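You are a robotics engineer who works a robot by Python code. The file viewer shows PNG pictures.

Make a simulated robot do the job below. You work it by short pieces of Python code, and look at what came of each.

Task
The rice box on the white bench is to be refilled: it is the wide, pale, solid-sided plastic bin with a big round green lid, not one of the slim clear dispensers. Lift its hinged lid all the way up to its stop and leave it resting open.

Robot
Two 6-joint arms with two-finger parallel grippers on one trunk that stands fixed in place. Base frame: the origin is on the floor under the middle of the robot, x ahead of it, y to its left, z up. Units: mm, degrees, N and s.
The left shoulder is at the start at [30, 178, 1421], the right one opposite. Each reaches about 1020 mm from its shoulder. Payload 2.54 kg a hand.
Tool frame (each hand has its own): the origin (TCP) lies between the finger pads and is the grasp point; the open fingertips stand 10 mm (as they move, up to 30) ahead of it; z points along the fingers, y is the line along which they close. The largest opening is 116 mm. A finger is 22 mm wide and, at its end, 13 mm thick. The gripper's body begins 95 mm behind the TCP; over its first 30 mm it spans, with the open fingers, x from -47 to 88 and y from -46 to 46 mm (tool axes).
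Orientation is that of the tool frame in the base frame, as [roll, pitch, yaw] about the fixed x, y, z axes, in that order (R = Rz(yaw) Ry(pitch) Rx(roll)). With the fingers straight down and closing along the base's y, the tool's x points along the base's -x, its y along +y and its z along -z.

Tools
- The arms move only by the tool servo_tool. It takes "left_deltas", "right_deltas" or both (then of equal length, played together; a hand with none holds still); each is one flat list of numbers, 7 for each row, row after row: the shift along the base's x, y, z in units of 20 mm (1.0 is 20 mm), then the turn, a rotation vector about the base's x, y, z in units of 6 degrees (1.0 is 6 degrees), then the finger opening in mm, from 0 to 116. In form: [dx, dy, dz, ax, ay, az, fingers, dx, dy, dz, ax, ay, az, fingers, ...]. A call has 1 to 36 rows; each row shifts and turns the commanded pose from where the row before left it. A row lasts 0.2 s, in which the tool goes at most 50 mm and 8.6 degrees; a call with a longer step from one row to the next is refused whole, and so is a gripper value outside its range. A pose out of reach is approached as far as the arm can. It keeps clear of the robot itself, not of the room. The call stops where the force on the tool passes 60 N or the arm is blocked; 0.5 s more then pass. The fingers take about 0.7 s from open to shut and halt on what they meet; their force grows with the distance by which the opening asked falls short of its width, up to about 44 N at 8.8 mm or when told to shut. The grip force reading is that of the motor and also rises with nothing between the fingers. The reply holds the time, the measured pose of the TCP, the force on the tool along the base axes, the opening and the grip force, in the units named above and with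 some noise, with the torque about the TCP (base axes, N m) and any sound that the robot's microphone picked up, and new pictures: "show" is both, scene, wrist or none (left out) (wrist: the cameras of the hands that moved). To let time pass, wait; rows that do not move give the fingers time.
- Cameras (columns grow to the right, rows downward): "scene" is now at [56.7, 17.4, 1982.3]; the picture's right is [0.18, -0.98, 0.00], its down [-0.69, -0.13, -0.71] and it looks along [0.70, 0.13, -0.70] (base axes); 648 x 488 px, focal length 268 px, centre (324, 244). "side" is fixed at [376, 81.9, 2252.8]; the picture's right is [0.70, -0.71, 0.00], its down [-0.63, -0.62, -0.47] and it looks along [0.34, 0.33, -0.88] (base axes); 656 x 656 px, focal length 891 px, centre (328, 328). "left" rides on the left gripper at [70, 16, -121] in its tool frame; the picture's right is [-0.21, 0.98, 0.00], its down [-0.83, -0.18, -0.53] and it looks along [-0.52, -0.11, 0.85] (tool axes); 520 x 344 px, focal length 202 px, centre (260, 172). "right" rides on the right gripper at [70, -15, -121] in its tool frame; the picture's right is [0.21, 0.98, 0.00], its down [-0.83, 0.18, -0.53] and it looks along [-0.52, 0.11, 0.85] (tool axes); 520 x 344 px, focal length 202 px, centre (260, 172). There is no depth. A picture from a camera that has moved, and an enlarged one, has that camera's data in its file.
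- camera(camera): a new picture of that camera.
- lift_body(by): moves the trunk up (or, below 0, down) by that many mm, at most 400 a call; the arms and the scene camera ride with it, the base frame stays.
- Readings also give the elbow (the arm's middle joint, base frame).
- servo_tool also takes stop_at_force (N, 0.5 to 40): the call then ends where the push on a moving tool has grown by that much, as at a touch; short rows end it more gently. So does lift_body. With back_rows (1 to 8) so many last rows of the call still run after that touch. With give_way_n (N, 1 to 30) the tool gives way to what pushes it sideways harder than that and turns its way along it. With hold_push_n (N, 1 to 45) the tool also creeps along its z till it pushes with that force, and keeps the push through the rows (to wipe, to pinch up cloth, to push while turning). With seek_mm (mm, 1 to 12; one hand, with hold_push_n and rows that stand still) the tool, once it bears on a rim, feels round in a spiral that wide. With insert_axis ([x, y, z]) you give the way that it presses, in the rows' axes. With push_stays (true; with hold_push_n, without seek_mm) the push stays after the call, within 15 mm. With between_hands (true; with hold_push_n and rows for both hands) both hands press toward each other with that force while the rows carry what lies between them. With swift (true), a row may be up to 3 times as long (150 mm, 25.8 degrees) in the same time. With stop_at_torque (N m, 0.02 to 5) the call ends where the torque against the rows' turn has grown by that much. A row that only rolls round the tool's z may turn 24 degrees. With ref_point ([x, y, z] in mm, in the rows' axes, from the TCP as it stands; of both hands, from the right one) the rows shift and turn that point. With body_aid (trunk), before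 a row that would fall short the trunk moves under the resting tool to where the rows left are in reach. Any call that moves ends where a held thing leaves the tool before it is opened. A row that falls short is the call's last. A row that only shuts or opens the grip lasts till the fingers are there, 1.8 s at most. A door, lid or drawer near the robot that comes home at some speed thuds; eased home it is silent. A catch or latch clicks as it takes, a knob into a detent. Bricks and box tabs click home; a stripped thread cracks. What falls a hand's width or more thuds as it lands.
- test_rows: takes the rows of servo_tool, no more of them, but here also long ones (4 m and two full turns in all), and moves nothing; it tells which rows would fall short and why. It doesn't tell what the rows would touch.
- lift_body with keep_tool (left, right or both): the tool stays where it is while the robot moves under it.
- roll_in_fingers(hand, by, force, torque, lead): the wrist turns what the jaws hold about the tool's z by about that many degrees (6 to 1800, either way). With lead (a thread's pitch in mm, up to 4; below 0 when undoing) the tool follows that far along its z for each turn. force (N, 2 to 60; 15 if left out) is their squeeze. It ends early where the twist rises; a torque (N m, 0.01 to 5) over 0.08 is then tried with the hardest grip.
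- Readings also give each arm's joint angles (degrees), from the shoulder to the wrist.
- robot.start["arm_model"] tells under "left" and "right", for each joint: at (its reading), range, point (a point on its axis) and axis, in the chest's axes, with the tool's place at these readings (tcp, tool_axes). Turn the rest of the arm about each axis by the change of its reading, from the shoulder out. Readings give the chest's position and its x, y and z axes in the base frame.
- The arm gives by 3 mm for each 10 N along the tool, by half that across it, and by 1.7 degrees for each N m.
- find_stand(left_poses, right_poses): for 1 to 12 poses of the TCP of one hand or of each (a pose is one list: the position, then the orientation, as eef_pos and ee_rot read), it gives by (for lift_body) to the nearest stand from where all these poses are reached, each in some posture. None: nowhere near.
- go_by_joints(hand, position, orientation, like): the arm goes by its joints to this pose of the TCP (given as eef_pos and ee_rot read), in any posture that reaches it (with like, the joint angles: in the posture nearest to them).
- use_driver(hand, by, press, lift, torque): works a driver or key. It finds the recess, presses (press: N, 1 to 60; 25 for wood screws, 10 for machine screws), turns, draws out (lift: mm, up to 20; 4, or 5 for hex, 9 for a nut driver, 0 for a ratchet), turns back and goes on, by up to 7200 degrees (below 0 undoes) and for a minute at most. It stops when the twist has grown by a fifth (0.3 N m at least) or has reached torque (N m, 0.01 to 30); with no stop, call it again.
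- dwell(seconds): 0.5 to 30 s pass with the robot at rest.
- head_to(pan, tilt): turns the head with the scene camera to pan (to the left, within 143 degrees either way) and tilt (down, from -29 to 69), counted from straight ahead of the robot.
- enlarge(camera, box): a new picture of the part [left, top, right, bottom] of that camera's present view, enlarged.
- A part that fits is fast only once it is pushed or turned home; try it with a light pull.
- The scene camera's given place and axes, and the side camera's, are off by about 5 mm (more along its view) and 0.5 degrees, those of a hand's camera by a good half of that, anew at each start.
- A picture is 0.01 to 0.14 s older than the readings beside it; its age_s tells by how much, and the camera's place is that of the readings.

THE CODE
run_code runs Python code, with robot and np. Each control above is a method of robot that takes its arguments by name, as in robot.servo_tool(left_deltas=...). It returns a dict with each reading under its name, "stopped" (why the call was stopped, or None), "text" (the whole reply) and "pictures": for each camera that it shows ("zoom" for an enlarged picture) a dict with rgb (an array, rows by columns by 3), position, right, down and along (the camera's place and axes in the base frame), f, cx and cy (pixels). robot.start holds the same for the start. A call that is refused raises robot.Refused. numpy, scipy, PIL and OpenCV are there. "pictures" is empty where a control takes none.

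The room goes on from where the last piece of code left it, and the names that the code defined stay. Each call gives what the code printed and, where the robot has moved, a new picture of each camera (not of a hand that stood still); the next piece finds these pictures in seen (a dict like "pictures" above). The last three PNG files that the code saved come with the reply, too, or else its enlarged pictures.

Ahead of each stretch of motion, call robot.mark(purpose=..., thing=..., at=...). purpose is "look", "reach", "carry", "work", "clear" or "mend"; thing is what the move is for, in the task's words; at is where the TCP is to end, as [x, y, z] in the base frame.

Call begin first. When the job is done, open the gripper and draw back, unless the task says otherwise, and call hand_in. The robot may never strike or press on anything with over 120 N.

Request:
begin()

```text
The code runs in /workdir/runs/start0.
clock: 0.0
left_eef_pos: [353.9, 407.6, 1625.8]
left_ee_rot: [-180.0, -0.1, 180.0]
left_ft_force: [0.5, -0.1, -0.2]
left_moment: [-0.02, -0.01, 0.0]
left_opening: 116.3
left_gripper_force: 0.0
left_joint angles: [35.3, -3.0, 0.0, 72.4, 0.0, 89.9, -35.3]
left_elbow: [15.9, 165.9, 1775.6]
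right_eef_pos: [428.2, 49.7, 1638.1]
right_ee_rot: [-180.0, 0.1, 180.0]
right_ft_force: [0.4, 0.0, -0.1]
right_moment: [0.0, 0.0, 0.03]
right_opening: 116.0
right_gripper_force: 0.0
right_joint angles: [-29.7, 7.9, 0.0, 69.6, 0.0, 89.9, 29.7]
right_elbow: [69.8, -154.3, 1772.2]
trunk travel left (down, up): [-469.0, 71.0]
chest position: [3.2, 1.2, 1419.8]
chest axes: [[1.0, 0.0, -0.0019], [0.0, 1.0, -0.001], [0.0019, 0.001, 1.0]]
head pan, tilt: [10.5, 44.4]
at 0 s; pictures: scene, right, left, side
```

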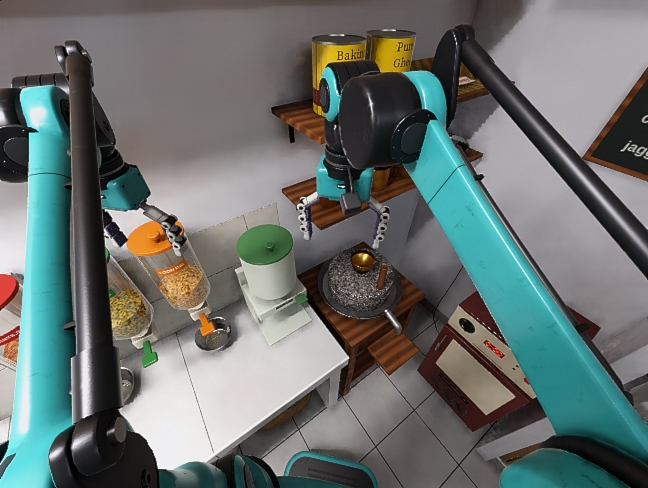

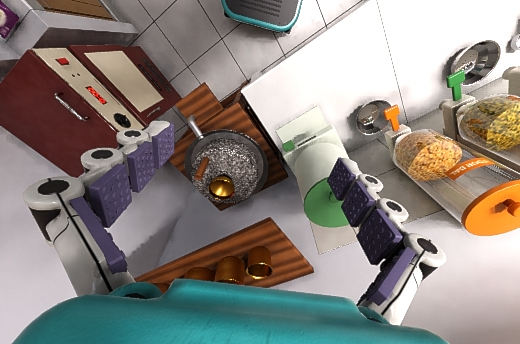

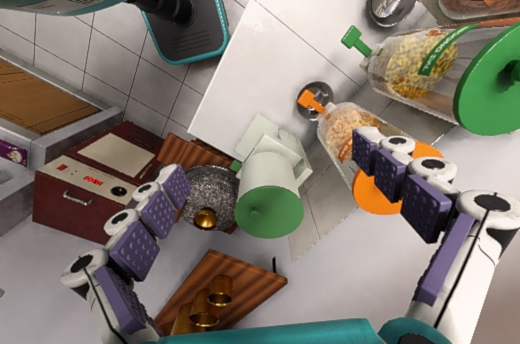

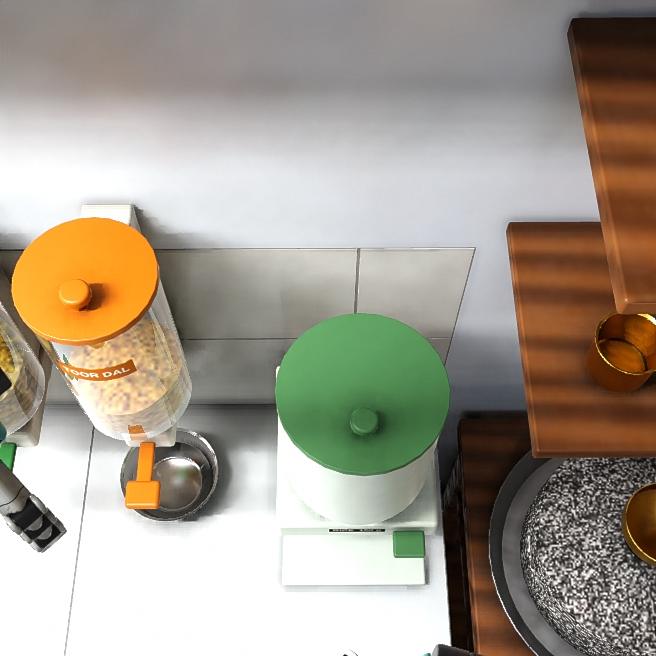

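```python
from PIL import Image
print(robot.start.keys())
print(robot.start['arm_model'])
for k,p in robot.start['pictures'].items():
    print(k,{a:b for a,b in p.items() if a!='rgb'})
zs=robot.enlarge(camera='side',box=[260,295,470,505])
zc=robot.enlarge(camera='scene',box=[215,210,325,320])
zl=robot.enlarge(camera='left',box=[220,160,320,250])
for z in (zs,zc,zl):
    print(z['text']); print({a:b for a,b in z['pictures']['zoom'].items() if a!='rgb'}, z['pictures']['zoom']['rgb'].shape)
```

```text
dict_keys(['stopped', 'text', 'clock', 'left_eef_pos', 'left_ee_rot', 'left_ft_force', 'left_moment', 'left_opening', 'left_gripper_force', 'left_joint angles', 'left_elbow', 'right_eef_pos', 'right_ee_rot', 'right_ft_force', 'right_moment', 'right_opening', 'right_gripper_force', 'right_joint angles', 'right_elbow', 'trunk travel left (down, up)', 'chest position', 'chest axes', 'head pan, tilt', 'pictures', 'arm_model'])
{'left': {'at': [35.31, -2.99, 0.0, 72.38, 0.0, 89.95, -35.3], 'range': [[-129.0, 129.0], [-52.0, 84.0], [0.0, 0.0], [28.0, 167.0], [-164.0, 164.0], [-115.0, 115.0], [-172.0, 172.0]], 'point': [[27.6, 176.8, -162.2], [27.3, 176.7, 1.6], [22.6, 173.4, 107.5], [11.6, 165.6, 354.6], [265.3, 345.3, 454.1], [346.9, 403.1, 454.3], [347.1, 403.2, 389.3]], 'axis': [[-0.0019, -0.001, 1.0], [0.0, 0.0, 0.0], [0.0, 0.0, 0.0], [0.0, 0.0, 0.0], [-0.8161, -0.578, -0.0021], [-0.578, 0.8161, -0.0003], [-0.0026, -0.0015, 1.0]], 'slides': [False, False, False, False, False, False, False], 'tcp': [347.5, 403.5, 209.3], 'tool_axes': [[-1.0, -0.0001, -0.0026], [-0.0001, 1.0, 0.0015], [0.0026, 0.0015, -1.0]]}, 'right': {'at': [-29.74, 7.88, 0.0, 69.64, -0.02, 89.9, 29.73], 'range': [[-129.0, 129.0], [-52.0, 84.0], [0.0, 0.0], [28.0, 167.0], [-164.0, 164.0], [-115.0, 115.0], [-172.0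, 172.0]], 'point': [[27.6, -179.4, -162.6], [27.3, -179.6, 1.2], [39.7, -172.5, 106.3], [68.7, -155.9, 351.5], [334.2, -4.2, 465.8], [421.1, 45.4, 466.0], [421.3, 45.5, 401.0]], 'axis': [[0.0019, 0.001, -1.0], [0.0, 0.0, 0.0], [0.0, 0.0, 0.0], [0.0, 0.0, 0.0], [0.8683, 0.4961, 0.0022], [-0.496, 0.8683, -0.0003], [0.0036, 0.0017, -1.0]], 'slides': [False, False, False, False, False, False, False], 'tcp': [421.9, 45.8, 221.0], 'tool_axes': [[-1.0, -0.0002, -0.0036], [-0.0002, 1.0, 0.0017], [0.0036, 0.0017, -1.0]]}}
scene {'position': array([  56.7,   17.4, 1982.3]), 'right': array([ 1.823e-01, -9.832e-01,  7.000e-04]), 'down': array([-0.6888, -0.1282, -0.7135]), 'along': array([ 0.7017,  0.1296, -0.7006]), 'f': 267.8, 'cx': 324.0, 'cy': 244.0, 'age_s': 0.026}
right {'position': array([ 356.6,   31.6, 1759.5]), 'right': array([-0.2143,  0.9768, -0.0015]), 'down': array([0.8255, 0.1819, 0.5343]), 'along': array([ 0.5221,  0.1132, -0.8453]), 'f': 201.9, 'cx': 260.0, 'cy': 172.0, 'age_s': 0.035}
left {'position': array([ 282.6,  423.7, 1746.8]), 'right': array([2.144e-01, 9.767e-01, 9.000e-04]), 'down': array([ 0.8261, -0.1818,  0.5333]), 'along': array([ 0.5212, -0.1135, -0.8459]), 'f': 201.9, 'cx': 260.0, 'cy': 172.0, 'age_s': 0.038}
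side {'position': array([ 376. ,   81.9, 2252.8]), 'right': array([ 0.7039, -0.7103,  0.    ]), 'down': array([-0.6262, -0.6207, -0.4718]), 'along': array([ 0.3351,  0.3321, -0.8817]), 'f': 891.1, 'cx': 328.0, 'cy': 328.0, 'age_s': 0.11}
3.12 times; it has an f, cx and cy of its own
{'position': array([ 376. ,   81.9, 2252.8]), 'right': array([ 0.7039, -0.7103,  0.    ]), 'down': array([-0.6262, -0.6207, -0.4718]), 'along': array([ 0.3351,  0.3321, -0.8817]), 'f': 2783.6, 'cx': 212.4, 'cy': 103.1, 'age_s': 0.11} (656, 656, 3)
4.44 times; it has an f, cx and cy of its own
{'position': array([  56.7,   17.4, 1982.3]), 'right': array([ 1.823e-01, -9.832e-01,  7.000e-04]), 'down': array([-0.6888, -0.1282, -0.7135]), 'along': array([ 0.7017,  0.1296, -0.7006]), 'f': 1188.2, 'cx': 563.6, 'cy': 150.8, 'age_s': 0.026} (488, 648, 3)
3.82 times; it has an f, cx and cy of its own
{'position': array([ 282.6,  423.7, 1746.8]), 'right': array([2.144e-01, 9.767e-01, 9.000e-04]), 'down': array([ 0.8261, -0.1818,  0.5333]), 'along': array([ 0.5212, -0.1135, -0.8459]), 'f': 771.5, 'cx': 221.8, 'cy': 45.9, 'age_s': 0.038} (344, 520, 3)
at 0 s; pictures: 002_zoom.png, 003_zoom.png, 004_zoom.png
```

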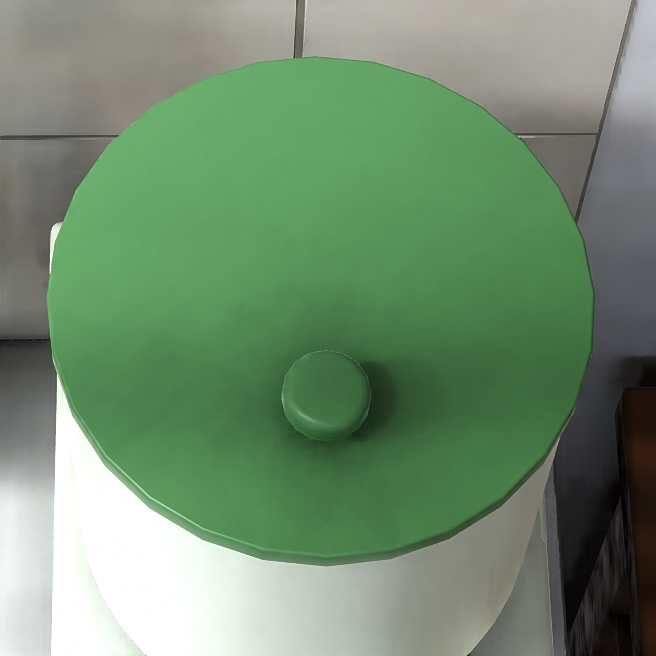

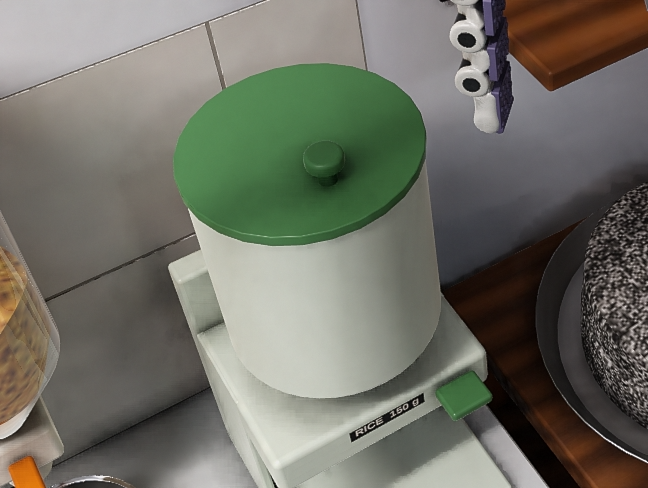

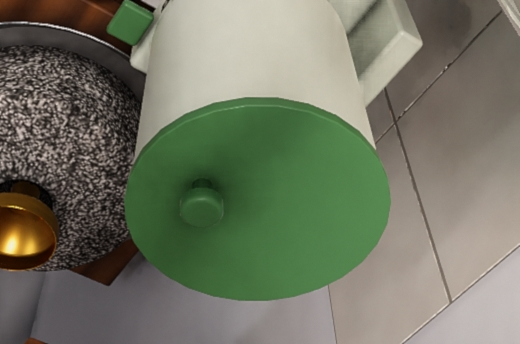

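```python
import cv2
from scipy.optimize import least_squares
from scipy.spatial.transform import Rotation as Rot
def ray(p,uv):
    d=p['right']*(uv[0]-p['cx'])/p['f']+p['down']*(uv[1]-p['cy'])/p['f']+p['along']
    return np.array(p['position'],float),d/np.linalg.norm(d)
def proj(p,X):
    d=np.asarray(X,float)-p['position']
    return np.stack([p['cx']+p['f']*(d@p['right'])/(d@p['along']),p['cy']+p['f']*(d@p['down'])/(d@p['along'])],-1)
def tri(*obs):
    A=np.zeros((3,3));b=np.zeros(3)
    for p,uv in obs:
        o,d=ray(p,uv);M=np.eye(3)-np.outer(d,d);A+=M;b+=M@o
    X=np.linalg.solve(A,b)
    res=[np.linalg.norm(np.cross(X-ray(p,uv)[0],ray(p,uv)[1])) for p,uv in obs]
    return X,np.round(res,1)
def onz(p,uv,z):
    o,d=ray(p,uv);return o+d*(z-o[2])/d[2]
np.set_printoptions(precision=1,suppress=True)
S=zs['pictures']['zoom'];C=zc['pictures']['zoom'];L=zl['pictures']['zoom']
P0=robot.start['pictures']
print('knob top',tri((S,(326,390)),(C,(323.5,154)),(L,(201.5,210))))
def outline(p):
    im=p['rgb'].astype(int)
    m=((im[...,1]-im[...,0]>22)&(im[...,1]-im[...,2]>18)).astype(np.uint8)
    cs,_=cv2.findContours(m,cv2.RETR_EXTERNAL,cv2.CHAIN_APPROX_NONE)
    return max(cs,key=cv2.contourArea)[:,0,:].astype(float)
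outs=[(p,outline(p)) for p in (S,C,L)]
def res(x):
    r=[]
    for p,o in outs:
        d=np.array([ray(p,uv+0.5)[1] for uv in o[::5]]);oo=p['position']
        rr=[]
        for z in (x[2],x[2]-x[4]/2,x[2]-x[4]):
            X=oo+d*((z-oo[2])/d[:,2])[:,None]
            rr.append(np.hypot(X[:,0]-x[0],X[:,1]-x[1]))
        r+=list(np.min(rr,0)-x[3])
    return np.array(r)
s=least_squares(res,[690,360,1300,95,8],loss='soft_l1');print(s.x,np.std(s.fun))
zr=robot.enlarge(camera='right',box=[270,140,390,260])
z2=robot.enlarge(camera='scene',box=[250,230,290,260])
z3=robot.enlarge(camera='scene',box=[200,20,500,280])
```

```text
knob top (array([ 673.9,  321.4, 1329.4]), array([2.2, 1.2, 2.2]))
[ 707.7  354.7 1303.2  101.5    9.5] 2.699225709140433
at 0 s; pictures: 005_zoom.png, 006_zoom.png, 007_zoom.png
```

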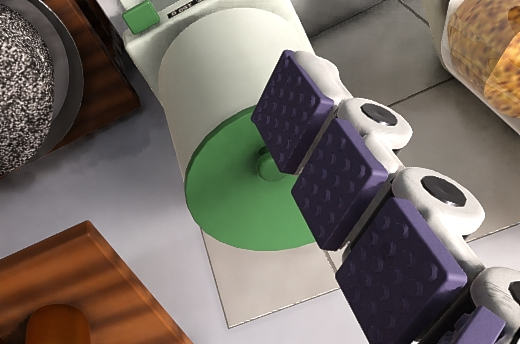

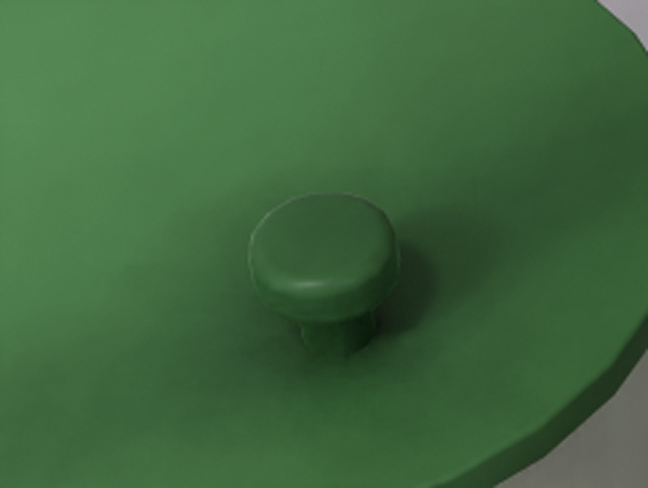

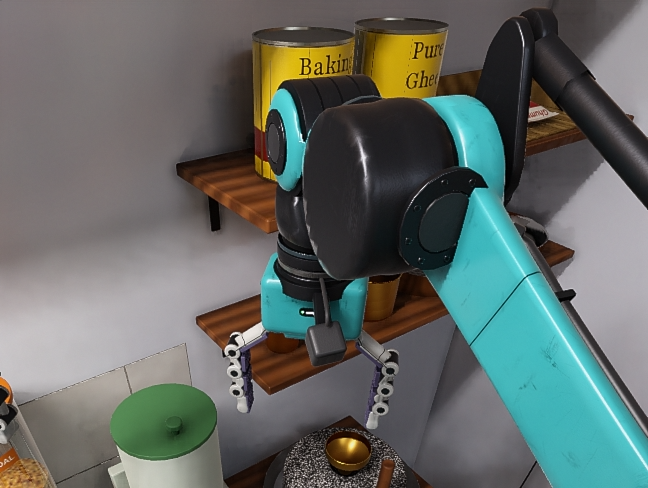

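```python
sc,sd,le,ri=[P0[k] for k in ('scene','side','left','right')]
n=np.array([0.7103,0.7039,0]);r=np.array([0.7039,-0.7103,0]);up=np.array([0,0,1.])
c0=np.array([707.7,354.7,0])
def loc(X): X=np.asarray(X)-c0; return np.array([X@r,X@n,X[2]])
Z3=z3['pictures']['zoom'];ZR=zr['pictures']['zoom']
for name,obs in dict(
 tilecorner=[(sd,(475,248)),(Z3,(186,343)),(ZR,(228,328)),(le,(290,261))],
 lowshelf_back=[(sd,(509,223)),(Z3,(196,317)),(ri,(314,270)),(le,(288,281))],
 lowshelf_front=[(sd,(533,455)),(Z3,(269,388)),(ri,(271,218)),(le,(210,250))],
 upshelf_back=[(sd,(572,19)),(Z3,(176,164))],
 upshelf_front=[(sd,(617,305)),(Z3,(272,221))],
 orangeknob=[(sd,(74,291)),(sc,(153,236)),(ri,(515,209))],
 button=[(sd,(409,543)),(C,(464,393)),(L,(128,23)),(ZR,(140,17))],
 bodyFL=[(sd,(279,527)),(C,(277,468))],
 bodyFR=[(sd,(437,527)),(C,(486,350))],
).items():
    X,e=tri(*obs);print(name,X,e,loc(X))
print(loc([673.9,321.4,1329.4]))
# knob dia
for p,w in ((S,89),(C,42.5),(L,44)):
    d=np.array([673.9,321.4,1325])-p['position'];print(w*(d@p['along'])/p['f'])
for p,o in outs:
    X=np.array([onz(p,uv+.5,1300) for uv in o]);l=np.array([loc(x) for x in X]);print(l.min(0),l.max(0))
print(loc(onz(sd,(283,585),930)),loc(onz(sd,(425,584),930)))
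z4=robot.enlarge(camera='side',box=[260,420,460,620])
```

```text
tilecorner [ 954.8  389.  1295.4] [1.5 4.2 7.  3.4] [ 149.5  199.7 1295.4]
lowshelf_back [ 982.6  368.4 1347.3] [ 1.4  5.4 10.9  6.9] [ 183.7  204.9 1347.3]
lowshelf_front [ 766.7  158.  1348.2] [ 1.8  7.8 11.2  4.6] [ 181.2  -96.6 1348.2]
upshelf_back [ 970.3  365.1 1679.7] [1.6 1.6] [ 177.4  193.8 1679.7]
upshelf_front [ 757.4  155.6 1681.5] [3.7 3.7] [ 176.4 -104.9 1681.5]
orangeknob [ 524.7  604.1 1452.3] [1.7 4.7 3.5] [-306.    45.6 1452.3]
button [ 685.7  227.6 1001.3] [ 3.   5.9  3.5 11.5] [  74.8 -105.1 1001.3]
bodyFL [ 571.5  375.8 1015.2] [2.4 2.4] [-110.9  -81.8 1015.2]
bodyFR [ 724.3  215.8 1029.3] [1.8 1.8] [ 110.4  -85.9 1029.3]
[  -0.1  -47.4 1329.4]
31.890030715620068
33.371621654603594
32.64253806869734
[-101.8 -104.8 1300. ] [ 103.1  102.9 1300. ]
[-105.9 -107.4 1300. ] [ 100.   105.1 1300. ]
[-106.5  -98.9 1300. ] [ 107.8  112.7 1300. ]
[-105.3 -144.9  930. ] [ 101.9 -143.5  930. ]
at 0 s; pictures: 008_zoom.png
```

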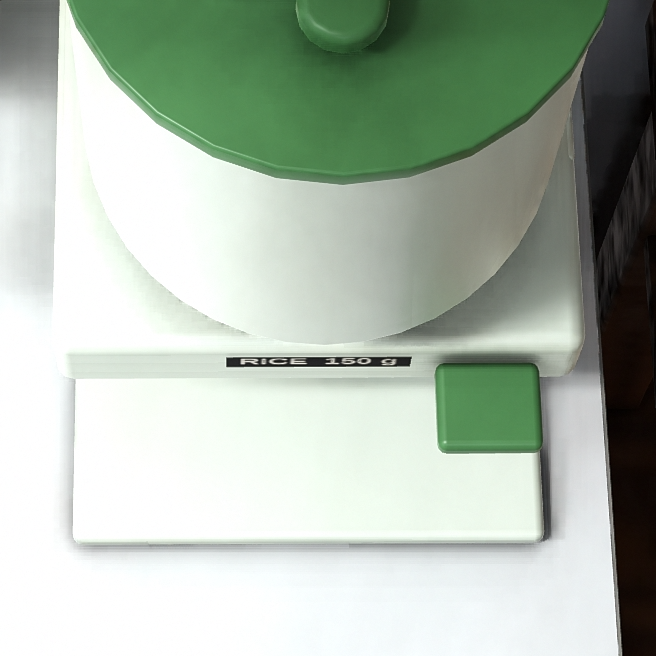

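```python
def glob(l): return c0+l[0]*r+l[1]*n+l[2]*up
def eul(R): return R.as_euler('xyz',degrees=True)
def Rof(e): return Rot.from_euler('xyz',e,degrees=True)
def graspR(psi,al):
    ps,a=np.radians([psi,al])
    h=np.cos(ps)*n+np.sin(ps)*r
    z=np.cos(a)*h-np.sin(a)*up
    y=np.cross(up,h);x=np.cross(y,z)
    return Rot.from_matrix(np.c_[x,y,z])
def lidR(th): return Rot.from_rotvec(-r*np.radians(th))
def rows(poses,p,R):
    out=[]
    for q,Q,g in poses:
        out+=list((q-p)/20)+list((Q*R.inv()).as_rotvec(degrees=True)/6)+[g];p,R=q,Q
    return [float(v) for v in out]
K=np.array([673.9,321.4,1324.]);H=glob([0,101,1295])
p0=np.array(robot.start['left_eef_pos']);R0=Rof(robot.start['left_ee_rot'])
print(loc(H+lidR(90).apply(K-H)))
for psi in (40,50,60):
    G=graspR(psi,-3);T=K-G.apply([0,0,8])
    ps=[(T-G.apply([0,0,100]),G,60),(T,G,60)]+[(H+lidR(t).apply(T-H),lidR(t)*G,60) for t in (15,30,45,60,70,80,85,90,95)]
    t=robot.test_rows(left_deltas=rows(ps,p0,R0));print(psi,t['text'])
    print(robot.find_stand(left_poses=[[float(v) for v in list(q)+list(eul(Q))] for q,Q,g in ps])['text'])
```

```text
[  -0.1  130.  1443.4]
40 left hand would fall short: row 1, 2, 3, 11 (row 1: joint 3 at its end (1 is at the shoulder); short by 71.0 mm and 17.0 degrees; no clear posture reaches the last pose from here; it does with the tool turned by [17.0, -15.0, 19.0] degrees about the base axes; with body_aid the robot looks for a place from which the rows are in reach)
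by: None
50 left hand would fall short: row 1, 2, 3, 11 (row 1: joint 3 at its end (1 is at the shoulder); short by 65.0 mm and 16.0 degrees; the last pose is in reach with the trunk moved by 50.0 mm; with body_aid the robot looks for a place from which the rows are in reach)
by: None
60 left hand would fall short: row 1, 2 (row 1: joint 3 at its end (1 is at the shoulder); short by 52.0 mm and 13.0 degrees; another posture of the arm reaches the last pose; with body_aid the robot looks for a place from which the rows are in reach)
by: None
at 0 s; pictures: scene, side
```

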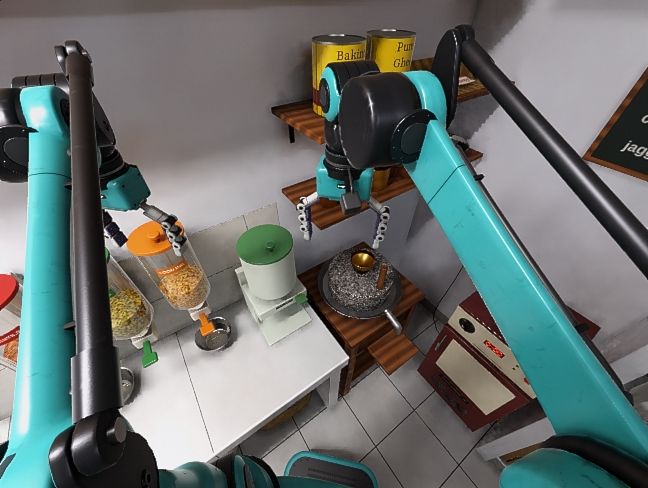

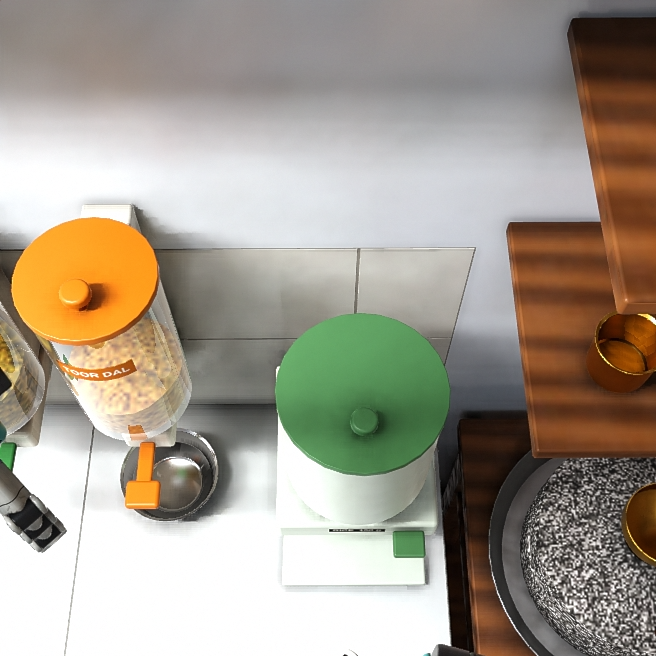

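```python
sh=np.array([30,178,1421.])
for psi in (45,55,65):
  for al in (0,15,30,45):
    G=graspR(psi,al);T=K-G.apply([0,0,8])
    w=T-G.apply([0,0,245])
    ps=[(T+[-40,0,120],graspR(psi,60),60),(T,G,60)]
    t=robot.test_rows(left_deltas=rows(ps,p0,R0));print(psi,al,round(np.linalg.norm(w-sh)),t['text'][:170])
for psi in (45,50,55,60,65):
  for th in (90,95,100):
    G=graspR(psi,-4);T=K-G.apply([0,0,8]);q=H+lidR(th).apply(T-H);Q=lidR(th)*G
    w=q-Q.apply([0,0,245])
    t=robot.test_rows(left_deltas=rows([(q,Q,60)],p0,R0));print(psi,th,loc(w),round(np.linalg.norm(w-sh)),t['text'][:200])
```

```text
45 0 428 left hand would fall short: row 2 (row 2: joint 3 at its end (1 is at the shoulder); short by 13.0 mm and 6.0 degrees; the last pose is in reach with the trunk moved by -
45 15 426 every row is in reach
45 30 450 every row is in reach
45 45 494 every row is in reach
55 0 448 left hand would fall short: row 2 (row 2: joint 3 at its end (1 is at the shoulder); short by 6.0 mm and 3.0 degrees; the last pose is in reach with the trunk moved by -5
55 15 446 every row is in reach
55 30 466 every row is in reach
55 45 506 every row is in reach
65 0 478 every row is in reach
65 15 474 every row is in reach
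65 30 491 every row is in reach
65 45 525 every row is in reach
45 90 [-178.6  112.4 1621.9] 765 every row is in reach
45 95 [-178.6  140.8 1619.7] 792 left hand would fall short: row 1 (row 1: the arm is stretched; short by 28.0 mm and 4.0 degrees; the last pose is in reach with the trunk moved by 50.0 mm; with body_aid the robot looks for a place f
45 100 [-178.6  168.9 1615. ] 817 left hand would fall short: row 1 (row 1: the arm is stretched; short by 83.0 mm and 11.0 degrees; no clear posture reaches the last pose from here; it does with the tool turned by [18.0, -12.0, 21.0]
50 90 [-193.5  112.4 1605.7] 758 every row is in reach
50 95 [-193.5  139.4 1603.5] 783 left hand would fall short: row 1 (row 1: the arm is stretched; short by 7.0 mm and 1.0 degrees; the last pose is in reach with the trunk moved by 50.0 mm; with body_aid the robot looks for a place fr
50 100 [-193.5  166.1 1599. ] 808 left hand would fall short: row 1 (row 1: the arm is stretched; short by 63.0 mm and 9.0 degrees; no clear posture reaches the last pose from here; it does with the tool turned by [16.0, -11.0, 23.0] 
55 90 [-206.9  112.4 1588.2] 751 every row is in reach
55 95 [-206.9  137.9 1586.1] 775 every row is in reach
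55 100 [-206.9  163.1 1581.8] 799 left hand would fall short: row 1 (row 1: the arm is stretched; short by 43.0 mm and 6.0 degrees; no clear posture reaches the last pose from here; it does with the tool turned by [15.0, -9.0, 24.0] d
60 90 [-218.7  112.4 1569.6] 745 every row is in reach
60 95 [-218.7  136.2 1567.6] 768 every row is in reach
60 100 [-218.7  159.9 1563.5] 790 left hand would fall short: row 1 (row 1: the arm is stretched; short by 20.0 mm and 3.0 degrees; the last pose is in reach with the trunk moved by 50.0 mm; with body_aid the robot looks for a place f
65 90 [-228.9  112.4 1550.1] 740 every row is in reach
65 95 [-228.9  134.5 1548.1] 761 every row is in reach
65 100 [-228.9  156.5 1544.3] 782 every row is in reach
at 0 s; pictures: scene, side
```

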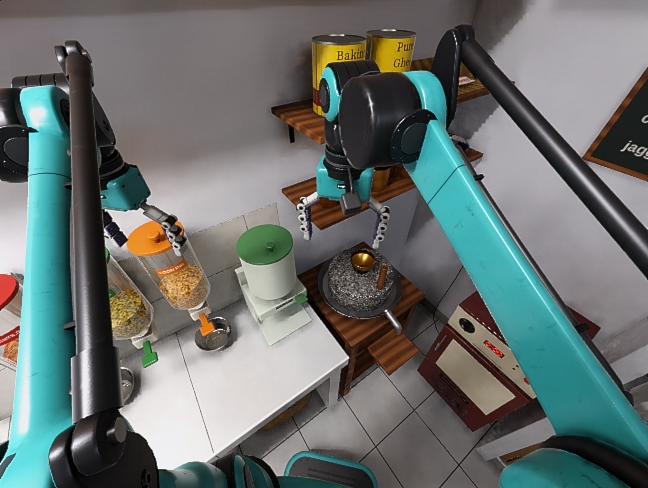

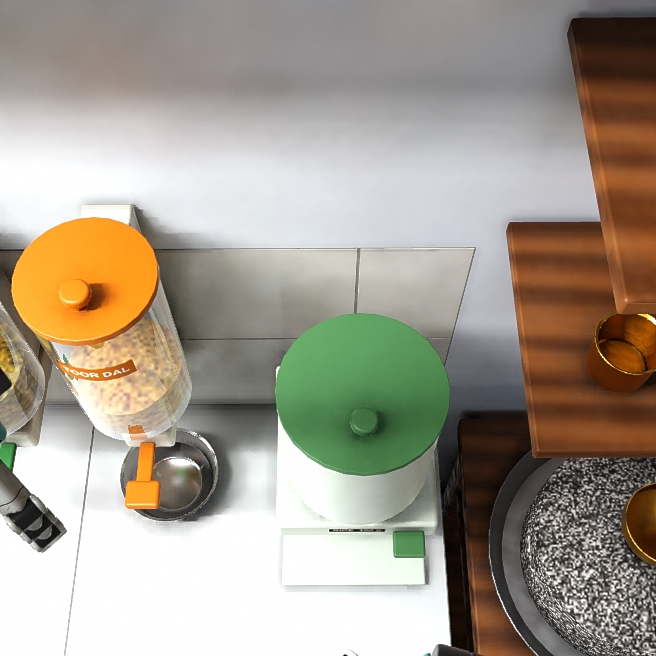

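```python
from scipy.spatial.transform import Slerp
def ease(N): return 0.5-0.5*np.cos(np.pi*np.arange(1,N+1)/N)
def seg(p,R,g,q,Q,h,N):
    sl=Slerp([0,1],Rot.concatenate([R,Q]))
    return [(p+(q-p)*s,sl(min(s,1)),g+(h-g)*s) for s in ease(N)]
PSI=57
G=graspR(PSI,10);hdir=graspR(PSI,0).apply([0,0,1]);T=K-G.apply([0,0,8])
A=T-hdir*85+up*70;RA=graspR(PSI,28)
ps=seg(p0,R0,116,A,RA,62,13)
def arcpose(th,al,K=K,H=H,back=8):
    Gx=graspR(PSI,al);Tx=K-Gx.apply([0,0,back])
    return H+lidR(th).apply(Tx-H),lidR(th)*Gx
full=ps+seg(A,RA,62,T,G,62,5)+[(*arcpose(t,10-15*t/95),62) for t in np.linspace(8,95,12)]
t=robot.test_rows(left_deltas=rows(full,p0,R0));print(t['text'])
if 'every row' in t['text']:
    robot.mark(purpose='reach',thing='knob of the rice box lid',at=[float(v) for v in T])
    o=robot.servo_tool(left_deltas=rows(ps,p0,R0));print(o['text'])
    cp,cR=A,RA
```

```text
every row is in reach
clock: 4.1
left_eef_pos: [578.7, 337.6, 1396.6]
left_ee_rot: [-180.0, 62.1, 167.8]
left_ft_force: [0.7, -1.2, 0.7]
left_moment: [0.01, -0.02, -0.01]
left_opening: 62.5
left_gripper_force: 0.1
left_joint angles: [31.4, 13.7, 0.0, 140.2, 52.5, 50.1, -63.9]
left_elbow: [100.9, 220.8, 1763.0]
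right_eef_pos: [428.0, 49.2, 1638.2]
right_ee_rot: [-179.9, 0.0, 180.0]
right_ft_force: [-0.1, -0.5, -0.1]
right_moment: [0.0, -0.03, 0.0]
right_opening: 116.0
right_gripper_force: 0.1
right_joint angles: [-29.7, 7.8, 0.0, 69.6, 0.0, 90.0, 29.7]
right_elbow: [69.8, -154.3, 1772.2]
left joints allow a turn about the tool's z of: [100.0, -230.0]
trunk travel left (down, up): [-469.0, 71.0]
chest position: [3.4, 1.1, 1419.8]
chest axes: [[1.0, 0.0, -0.0021], [0.0, 1.0, -0.001], [0.0021, 0.001, 1.0]]
head pan, tilt: [10.5, 44.4]
at 4 s; pictures: scene, left, side
```

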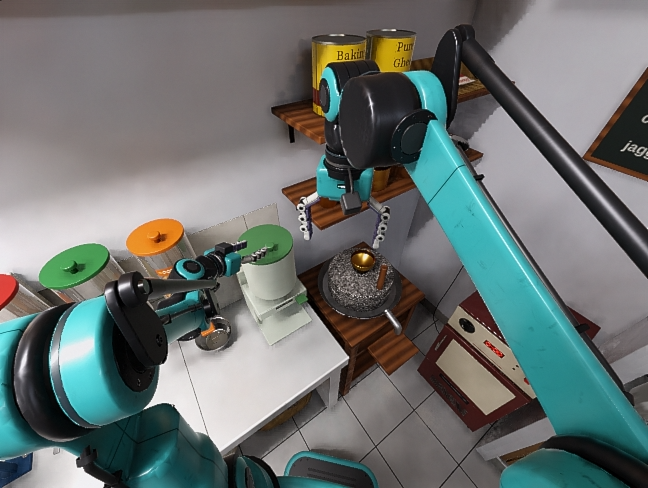

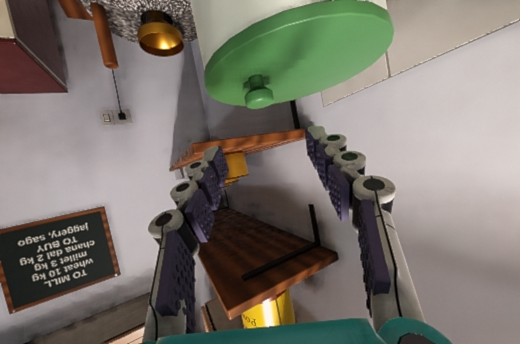

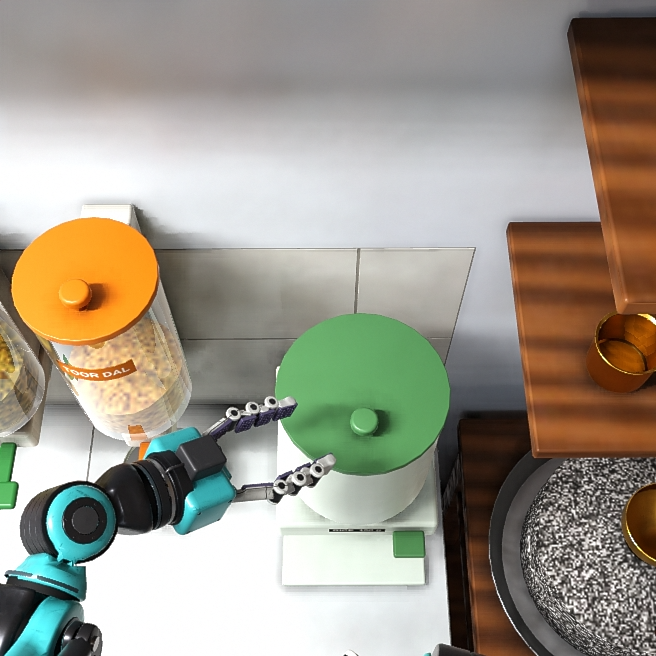

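```python
P1=dict(seen)
L1=robot.enlarge(camera='left',box=[195,0,405,130])['pictures']['zoom']
L1k=robot.enlarge(camera='left',box=[215,60,305,120])['pictures']['zoom']
S1=robot.enlarge(camera='side',box=[10,290,400,600])['pictures']['zoom']
print(proj(L1k,[673.9,321.4,1329.4]),proj(L1k,[673.9,321.4,1303]))
print(proj(S1,np.array(o['left_eef_pos'])))
```

```text
[258.4 250. ] [233.3 117.3]
[470.6 326.6]
at 4 s; pictures: 047_zoom.png, 048_zoom.png, 049_zoom.png
```

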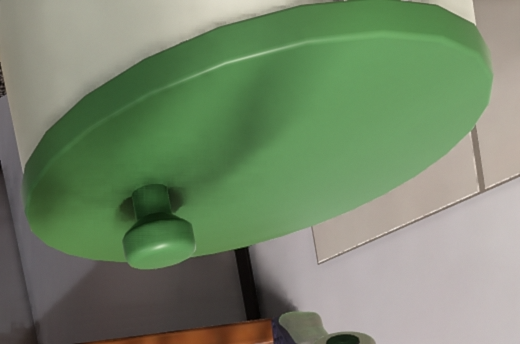

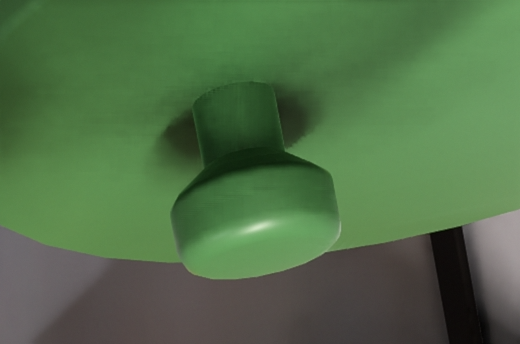

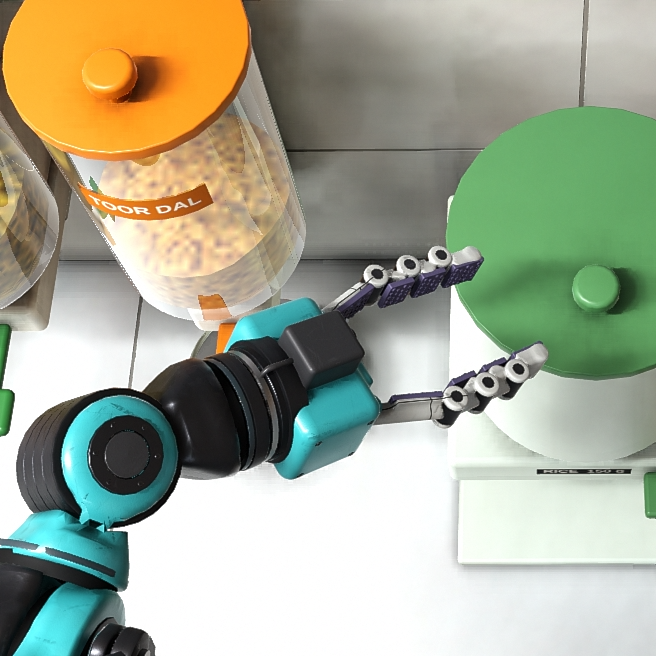

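```python
pm=np.array(o['left_eef_pos']);Rm=Rof(o['left_ee_rot'])
print(Rm.as_matrix().round(2).tolist(), P1['left']['position'], Rm.inv().apply(P1['left']['position']-pm))
for v in ([70,16,-121],[-70,-16,-121],[-70,16,-121],[-47,0,-110],[0,0,-95],[0,0,-245]):
    print(v,proj(S1,pm+Rm.apply(v)))
C1=robot.enlarge(camera='scene',box=[160,215,300,320])['pictures']['zoom']
R1=robot.camera(camera='right')['pictures']['right']
Image.fromarray(C1['rgb']).save('c1.png');Image.fromarray(R1['rgb']).resize((1040,688)).save('r1.png')
C1r=robot.enlarge(camera='scene',box=[285,140,405,260])['pictures']['zoom'];Image.fromarray(C1r['rgb']).save('c1r.png')
for v in ([70,16,-121],[-70,-16,-121],[-47,0,-110],[0,0,-95],[0,0,-245]):
    print(v,proj(C1,pm+Rm.apply(v)),proj(R1,pm+Rm.apply(v))*2)
print(proj(C1r,R1['position']))
```

```text
[[-0.46, 0.21, 0.86], [0.1, 0.98, -0.19], [-0.88, -0.0, -0.47]] [ 445.   383.6 1391.6] [  70.1   16.7 -121.7]
[70, 16, -121] [255.2 430.3]
[-70, -16, -121] [356.9 343. ]
[-70, 16, -121] [326.6 294.8]
[-47, 0, -110] [345.3 336.8]
[0, 0, -95] [341.5 374.9]
[0, 0, -245] [ 95.  467.2]
[70, 16, -121] [271.2 316.2] [850.4 284.3]
[-70, -16, -121] [333.5 108.3] [861.5 402.9]
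[-47, 0, -110] [319.8 134.7] [854.8 388.3]
[0, 0, -95] [331. 203.] [826.2 349.3]
[0, 0, -245] [126.3 292.8] [1061.7  249.8]
[359.4 277.2]
at 4 s; pictures: c1.png, r1.png, c1r.png
```

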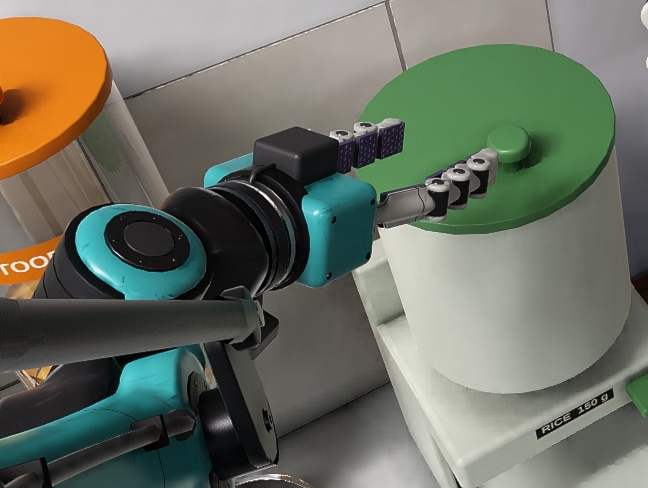

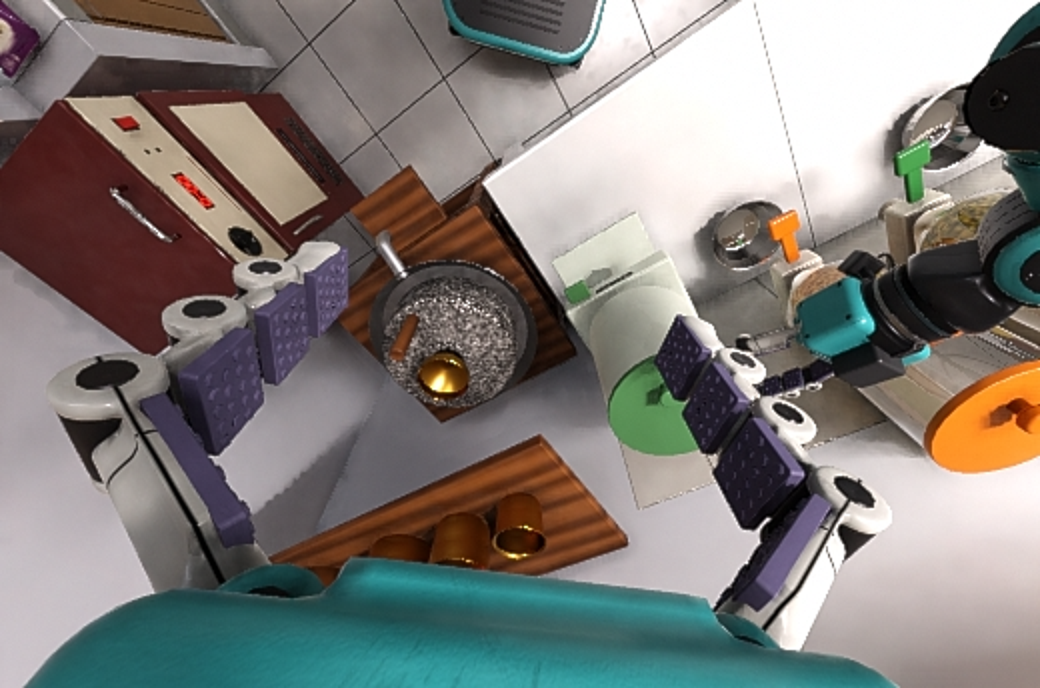

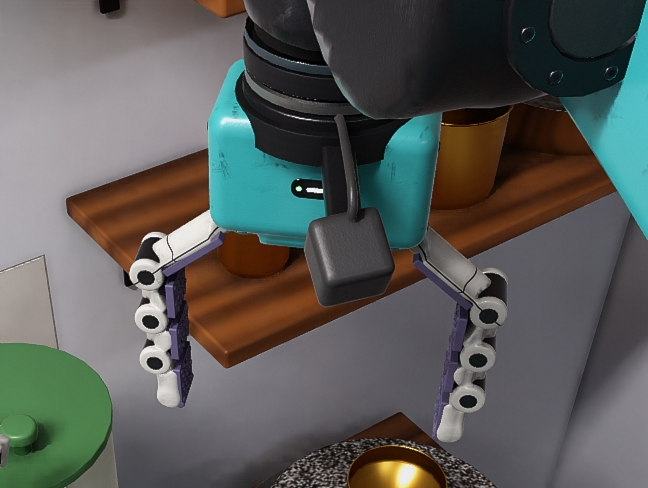

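```python
for a,b in [((281,327),(255,141)),((335,309),(297,127)),((362,350),(338,139)),((310,372),(303,159)),((128,455),(146,239)),((517,369),(479,161)),((456,397),(437,184)),((440,255),(364,126))]:
    X,e=tri((S1,a),(C1,b));print(Rm.inv().apply(X-pm),e)
print('knob top',tri((S,(326,390)),(C,(323.5,154)),(L,(201.5,210)),(L1k,(260,253))))
print('knob top hand',tri((L,(201.5,210)),(L1k,(260,253))))
print('knob side+hand',tri((S,(326,390)),(L1k,(260,253))))
for ob in ([(sd,(475,248)),(L1,(318,264))],[(le,(290,261)),(L1,(318,264))],[(ZR,(228,328)),(L1,(318,264))],[(sd,(359,248)),(L1,(482,191))],[(L,(451,302)),(L1,(482,191))],[(C,(208,23)),(L1,(482,191))]):
    X,e=tri(*ob);print('tile',loc(X),e)
outs=[(p,outline(p)) for p in (S,C,L,L1)]
outs[3]=(L1,np.array([q for q in outs[3][1] if q[1]>2 and not(118<q[0]<200 and q[1]>240)]))
s=least_squares(res,[707,354,1303,101,10],loss='soft_l1');print(s.x,np.std(s.fun),loc(s.x[:3]))
al=outs;outs=al[2:]
s2=least_squares(res,[707,354,1303,101,10],loss='soft_l1');print(s2.x,np.std(s2.fun),loc(s2.x[:3]));outs=al
def circ(c,rad,R=None,N=90):
    a=np.linspace(0,2*np.pi,N);v=np.c_[np.cos(a),np.sin(a),0*a]*rad
    return np.asarray(c)+(v if R is None else R.apply(v))
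def draw(p,curves,name,sc=2):
    im=cv2.resize(p['rgb'],None,fx=sc,fy=sc)
    for c in curves: cv2.polylines(im,[np.int32(proj(p,c)*sc)],False,(255,0,0),1)
    Image.fromarray(im).save(name)
cv=[circ(s.x[:3],s.x[3]),circ(s.x[:3]-up*s.x[4],s.x[3]),circ([673.9,321.4,1329.4],14),circ([673.9,321.4,1319],16),circ([673.9,321.4,1301],8)]
draw(L1,cv,'a.png');draw(L1k,cv,'b.png')
```

```text
[ -45.4   18.7 -139.9] [0.2 0.2]
[ -45.    19.  -105.2] [0.5 0.5]
[ -45.9   -9.6 -105.2] [0.6 0.6]
[ -42.7  -10.6 -137. ] [0.3 0.3]
[ -31.3  -11.6 -242.3] [2.4 2.4]
[-12.1 -40.1   1.2] [1. 1.]
[ -9.8 -40.5 -45.2] [1.6 1.6]
[-10.8  48.4   1.5] [1.8 1.8]
knob top (array([ 673.8,  321.5, 1329.8]), array([2.3, 1.3, 2.1, 0.3]))
knob top hand (array([ 676.3,  321.7, 1329.4]), array([0.7, 0.7]))
knob side+hand (array([ 673.6,  320.5, 1329.6]), array([1.3, 1.3]))
tile [ 145.9  200.8 1299.5] [2.9 2.9]
tile [ 144.7  198.6 1301.4] [3.4 3.4]
tile [ 147.6  198.9 1295.4] [7.3 7.3]
tile [  -3.3  202.  1297.9] [3.9 3.9]
tile [   0.3  212.1 1297.4] [2.2 2.2]
tile [  -4.4  202.7 1297.9] [2.7 2.7]
[ 709.3  356.4 1301.4  101.4   14.6] 3.0375654186105256 [  -0.1    2.3 1301.4]
[ 717.   358.2 1298.7  104.7   15. ] 2.1459896925715 [   4.1    9.  1298.7]
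at 4 s; pictures: a.png, b.png
```

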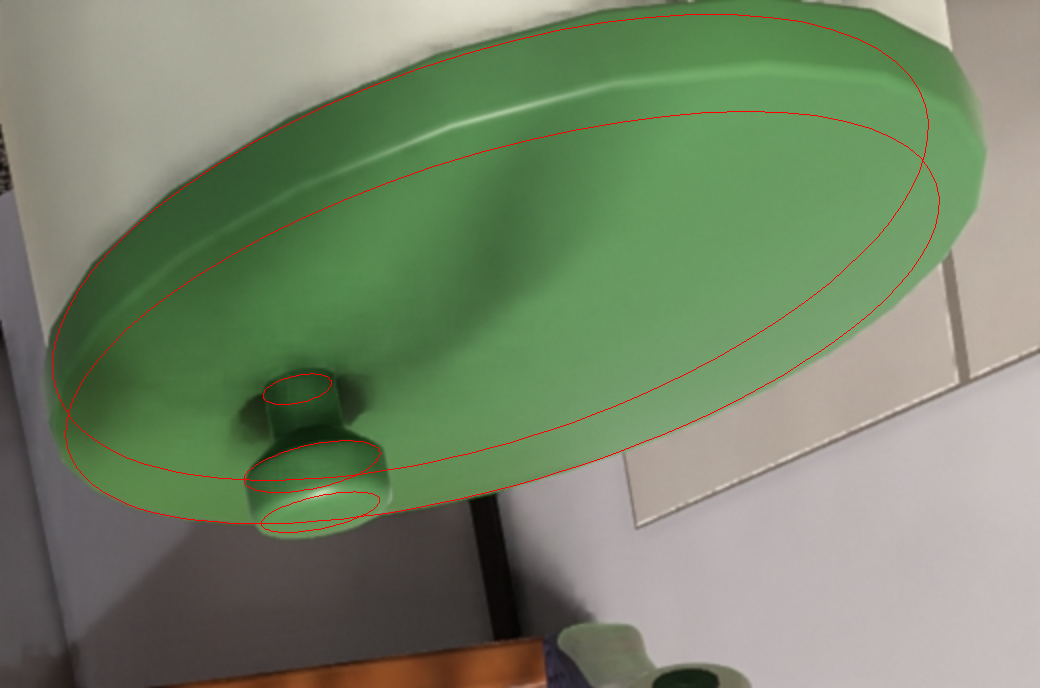

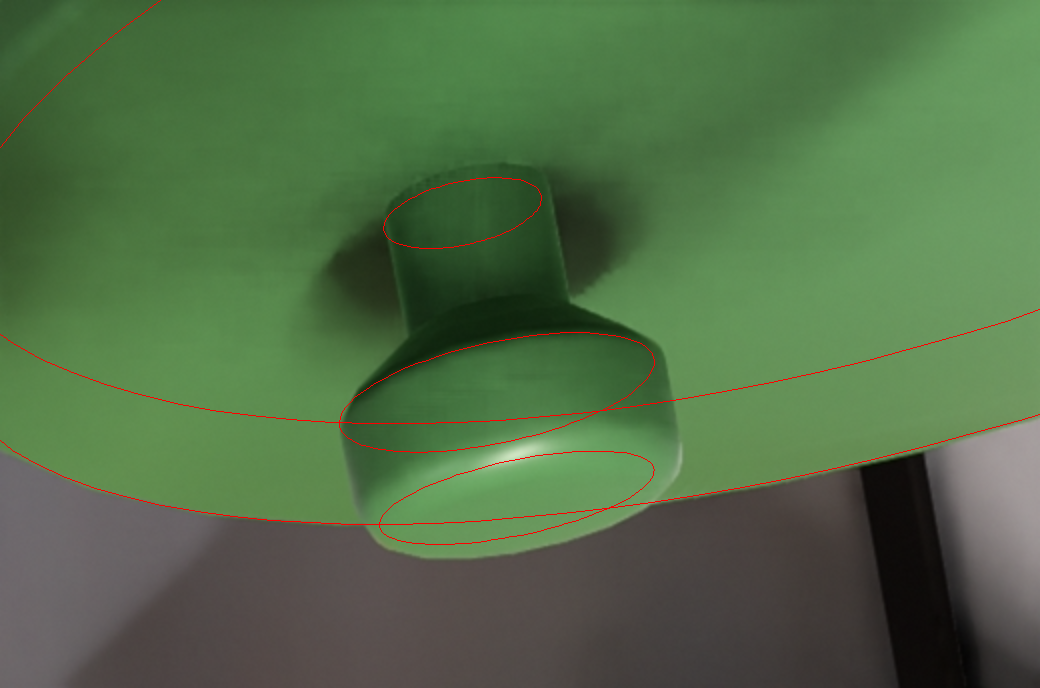

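```python
L1f=robot.enlarge(camera='left',box=[140,100,410,260])['pictures']['zoom']
def cross(X,s=2): 
    return [np.array([X-Rm.apply([0,s,0]),X+Rm.apply([0,s,0])]),np.array([X-Rm.apply([0,0,s]),X+Rm.apply([0,0,s])])]
cv=[]
for y in (-44,44):
    for z in (1,-22,-45): cv+=cross(pm+Rm.apply([11,y,z]))
draw(L1f,cv,'a.png')
S1f=robot.enlarge(camera='side',box=[210,370,390,520])['pictures']['zoom']
cv=[]
for y in (-44,44):
    for z in (1,-22,-45): cv+=cross(pm+Rm.apply([-11,y,z]))
draw(S1f,cv,'b.png')
```

```text
at 4 s; pictures: a.png, b.png
```

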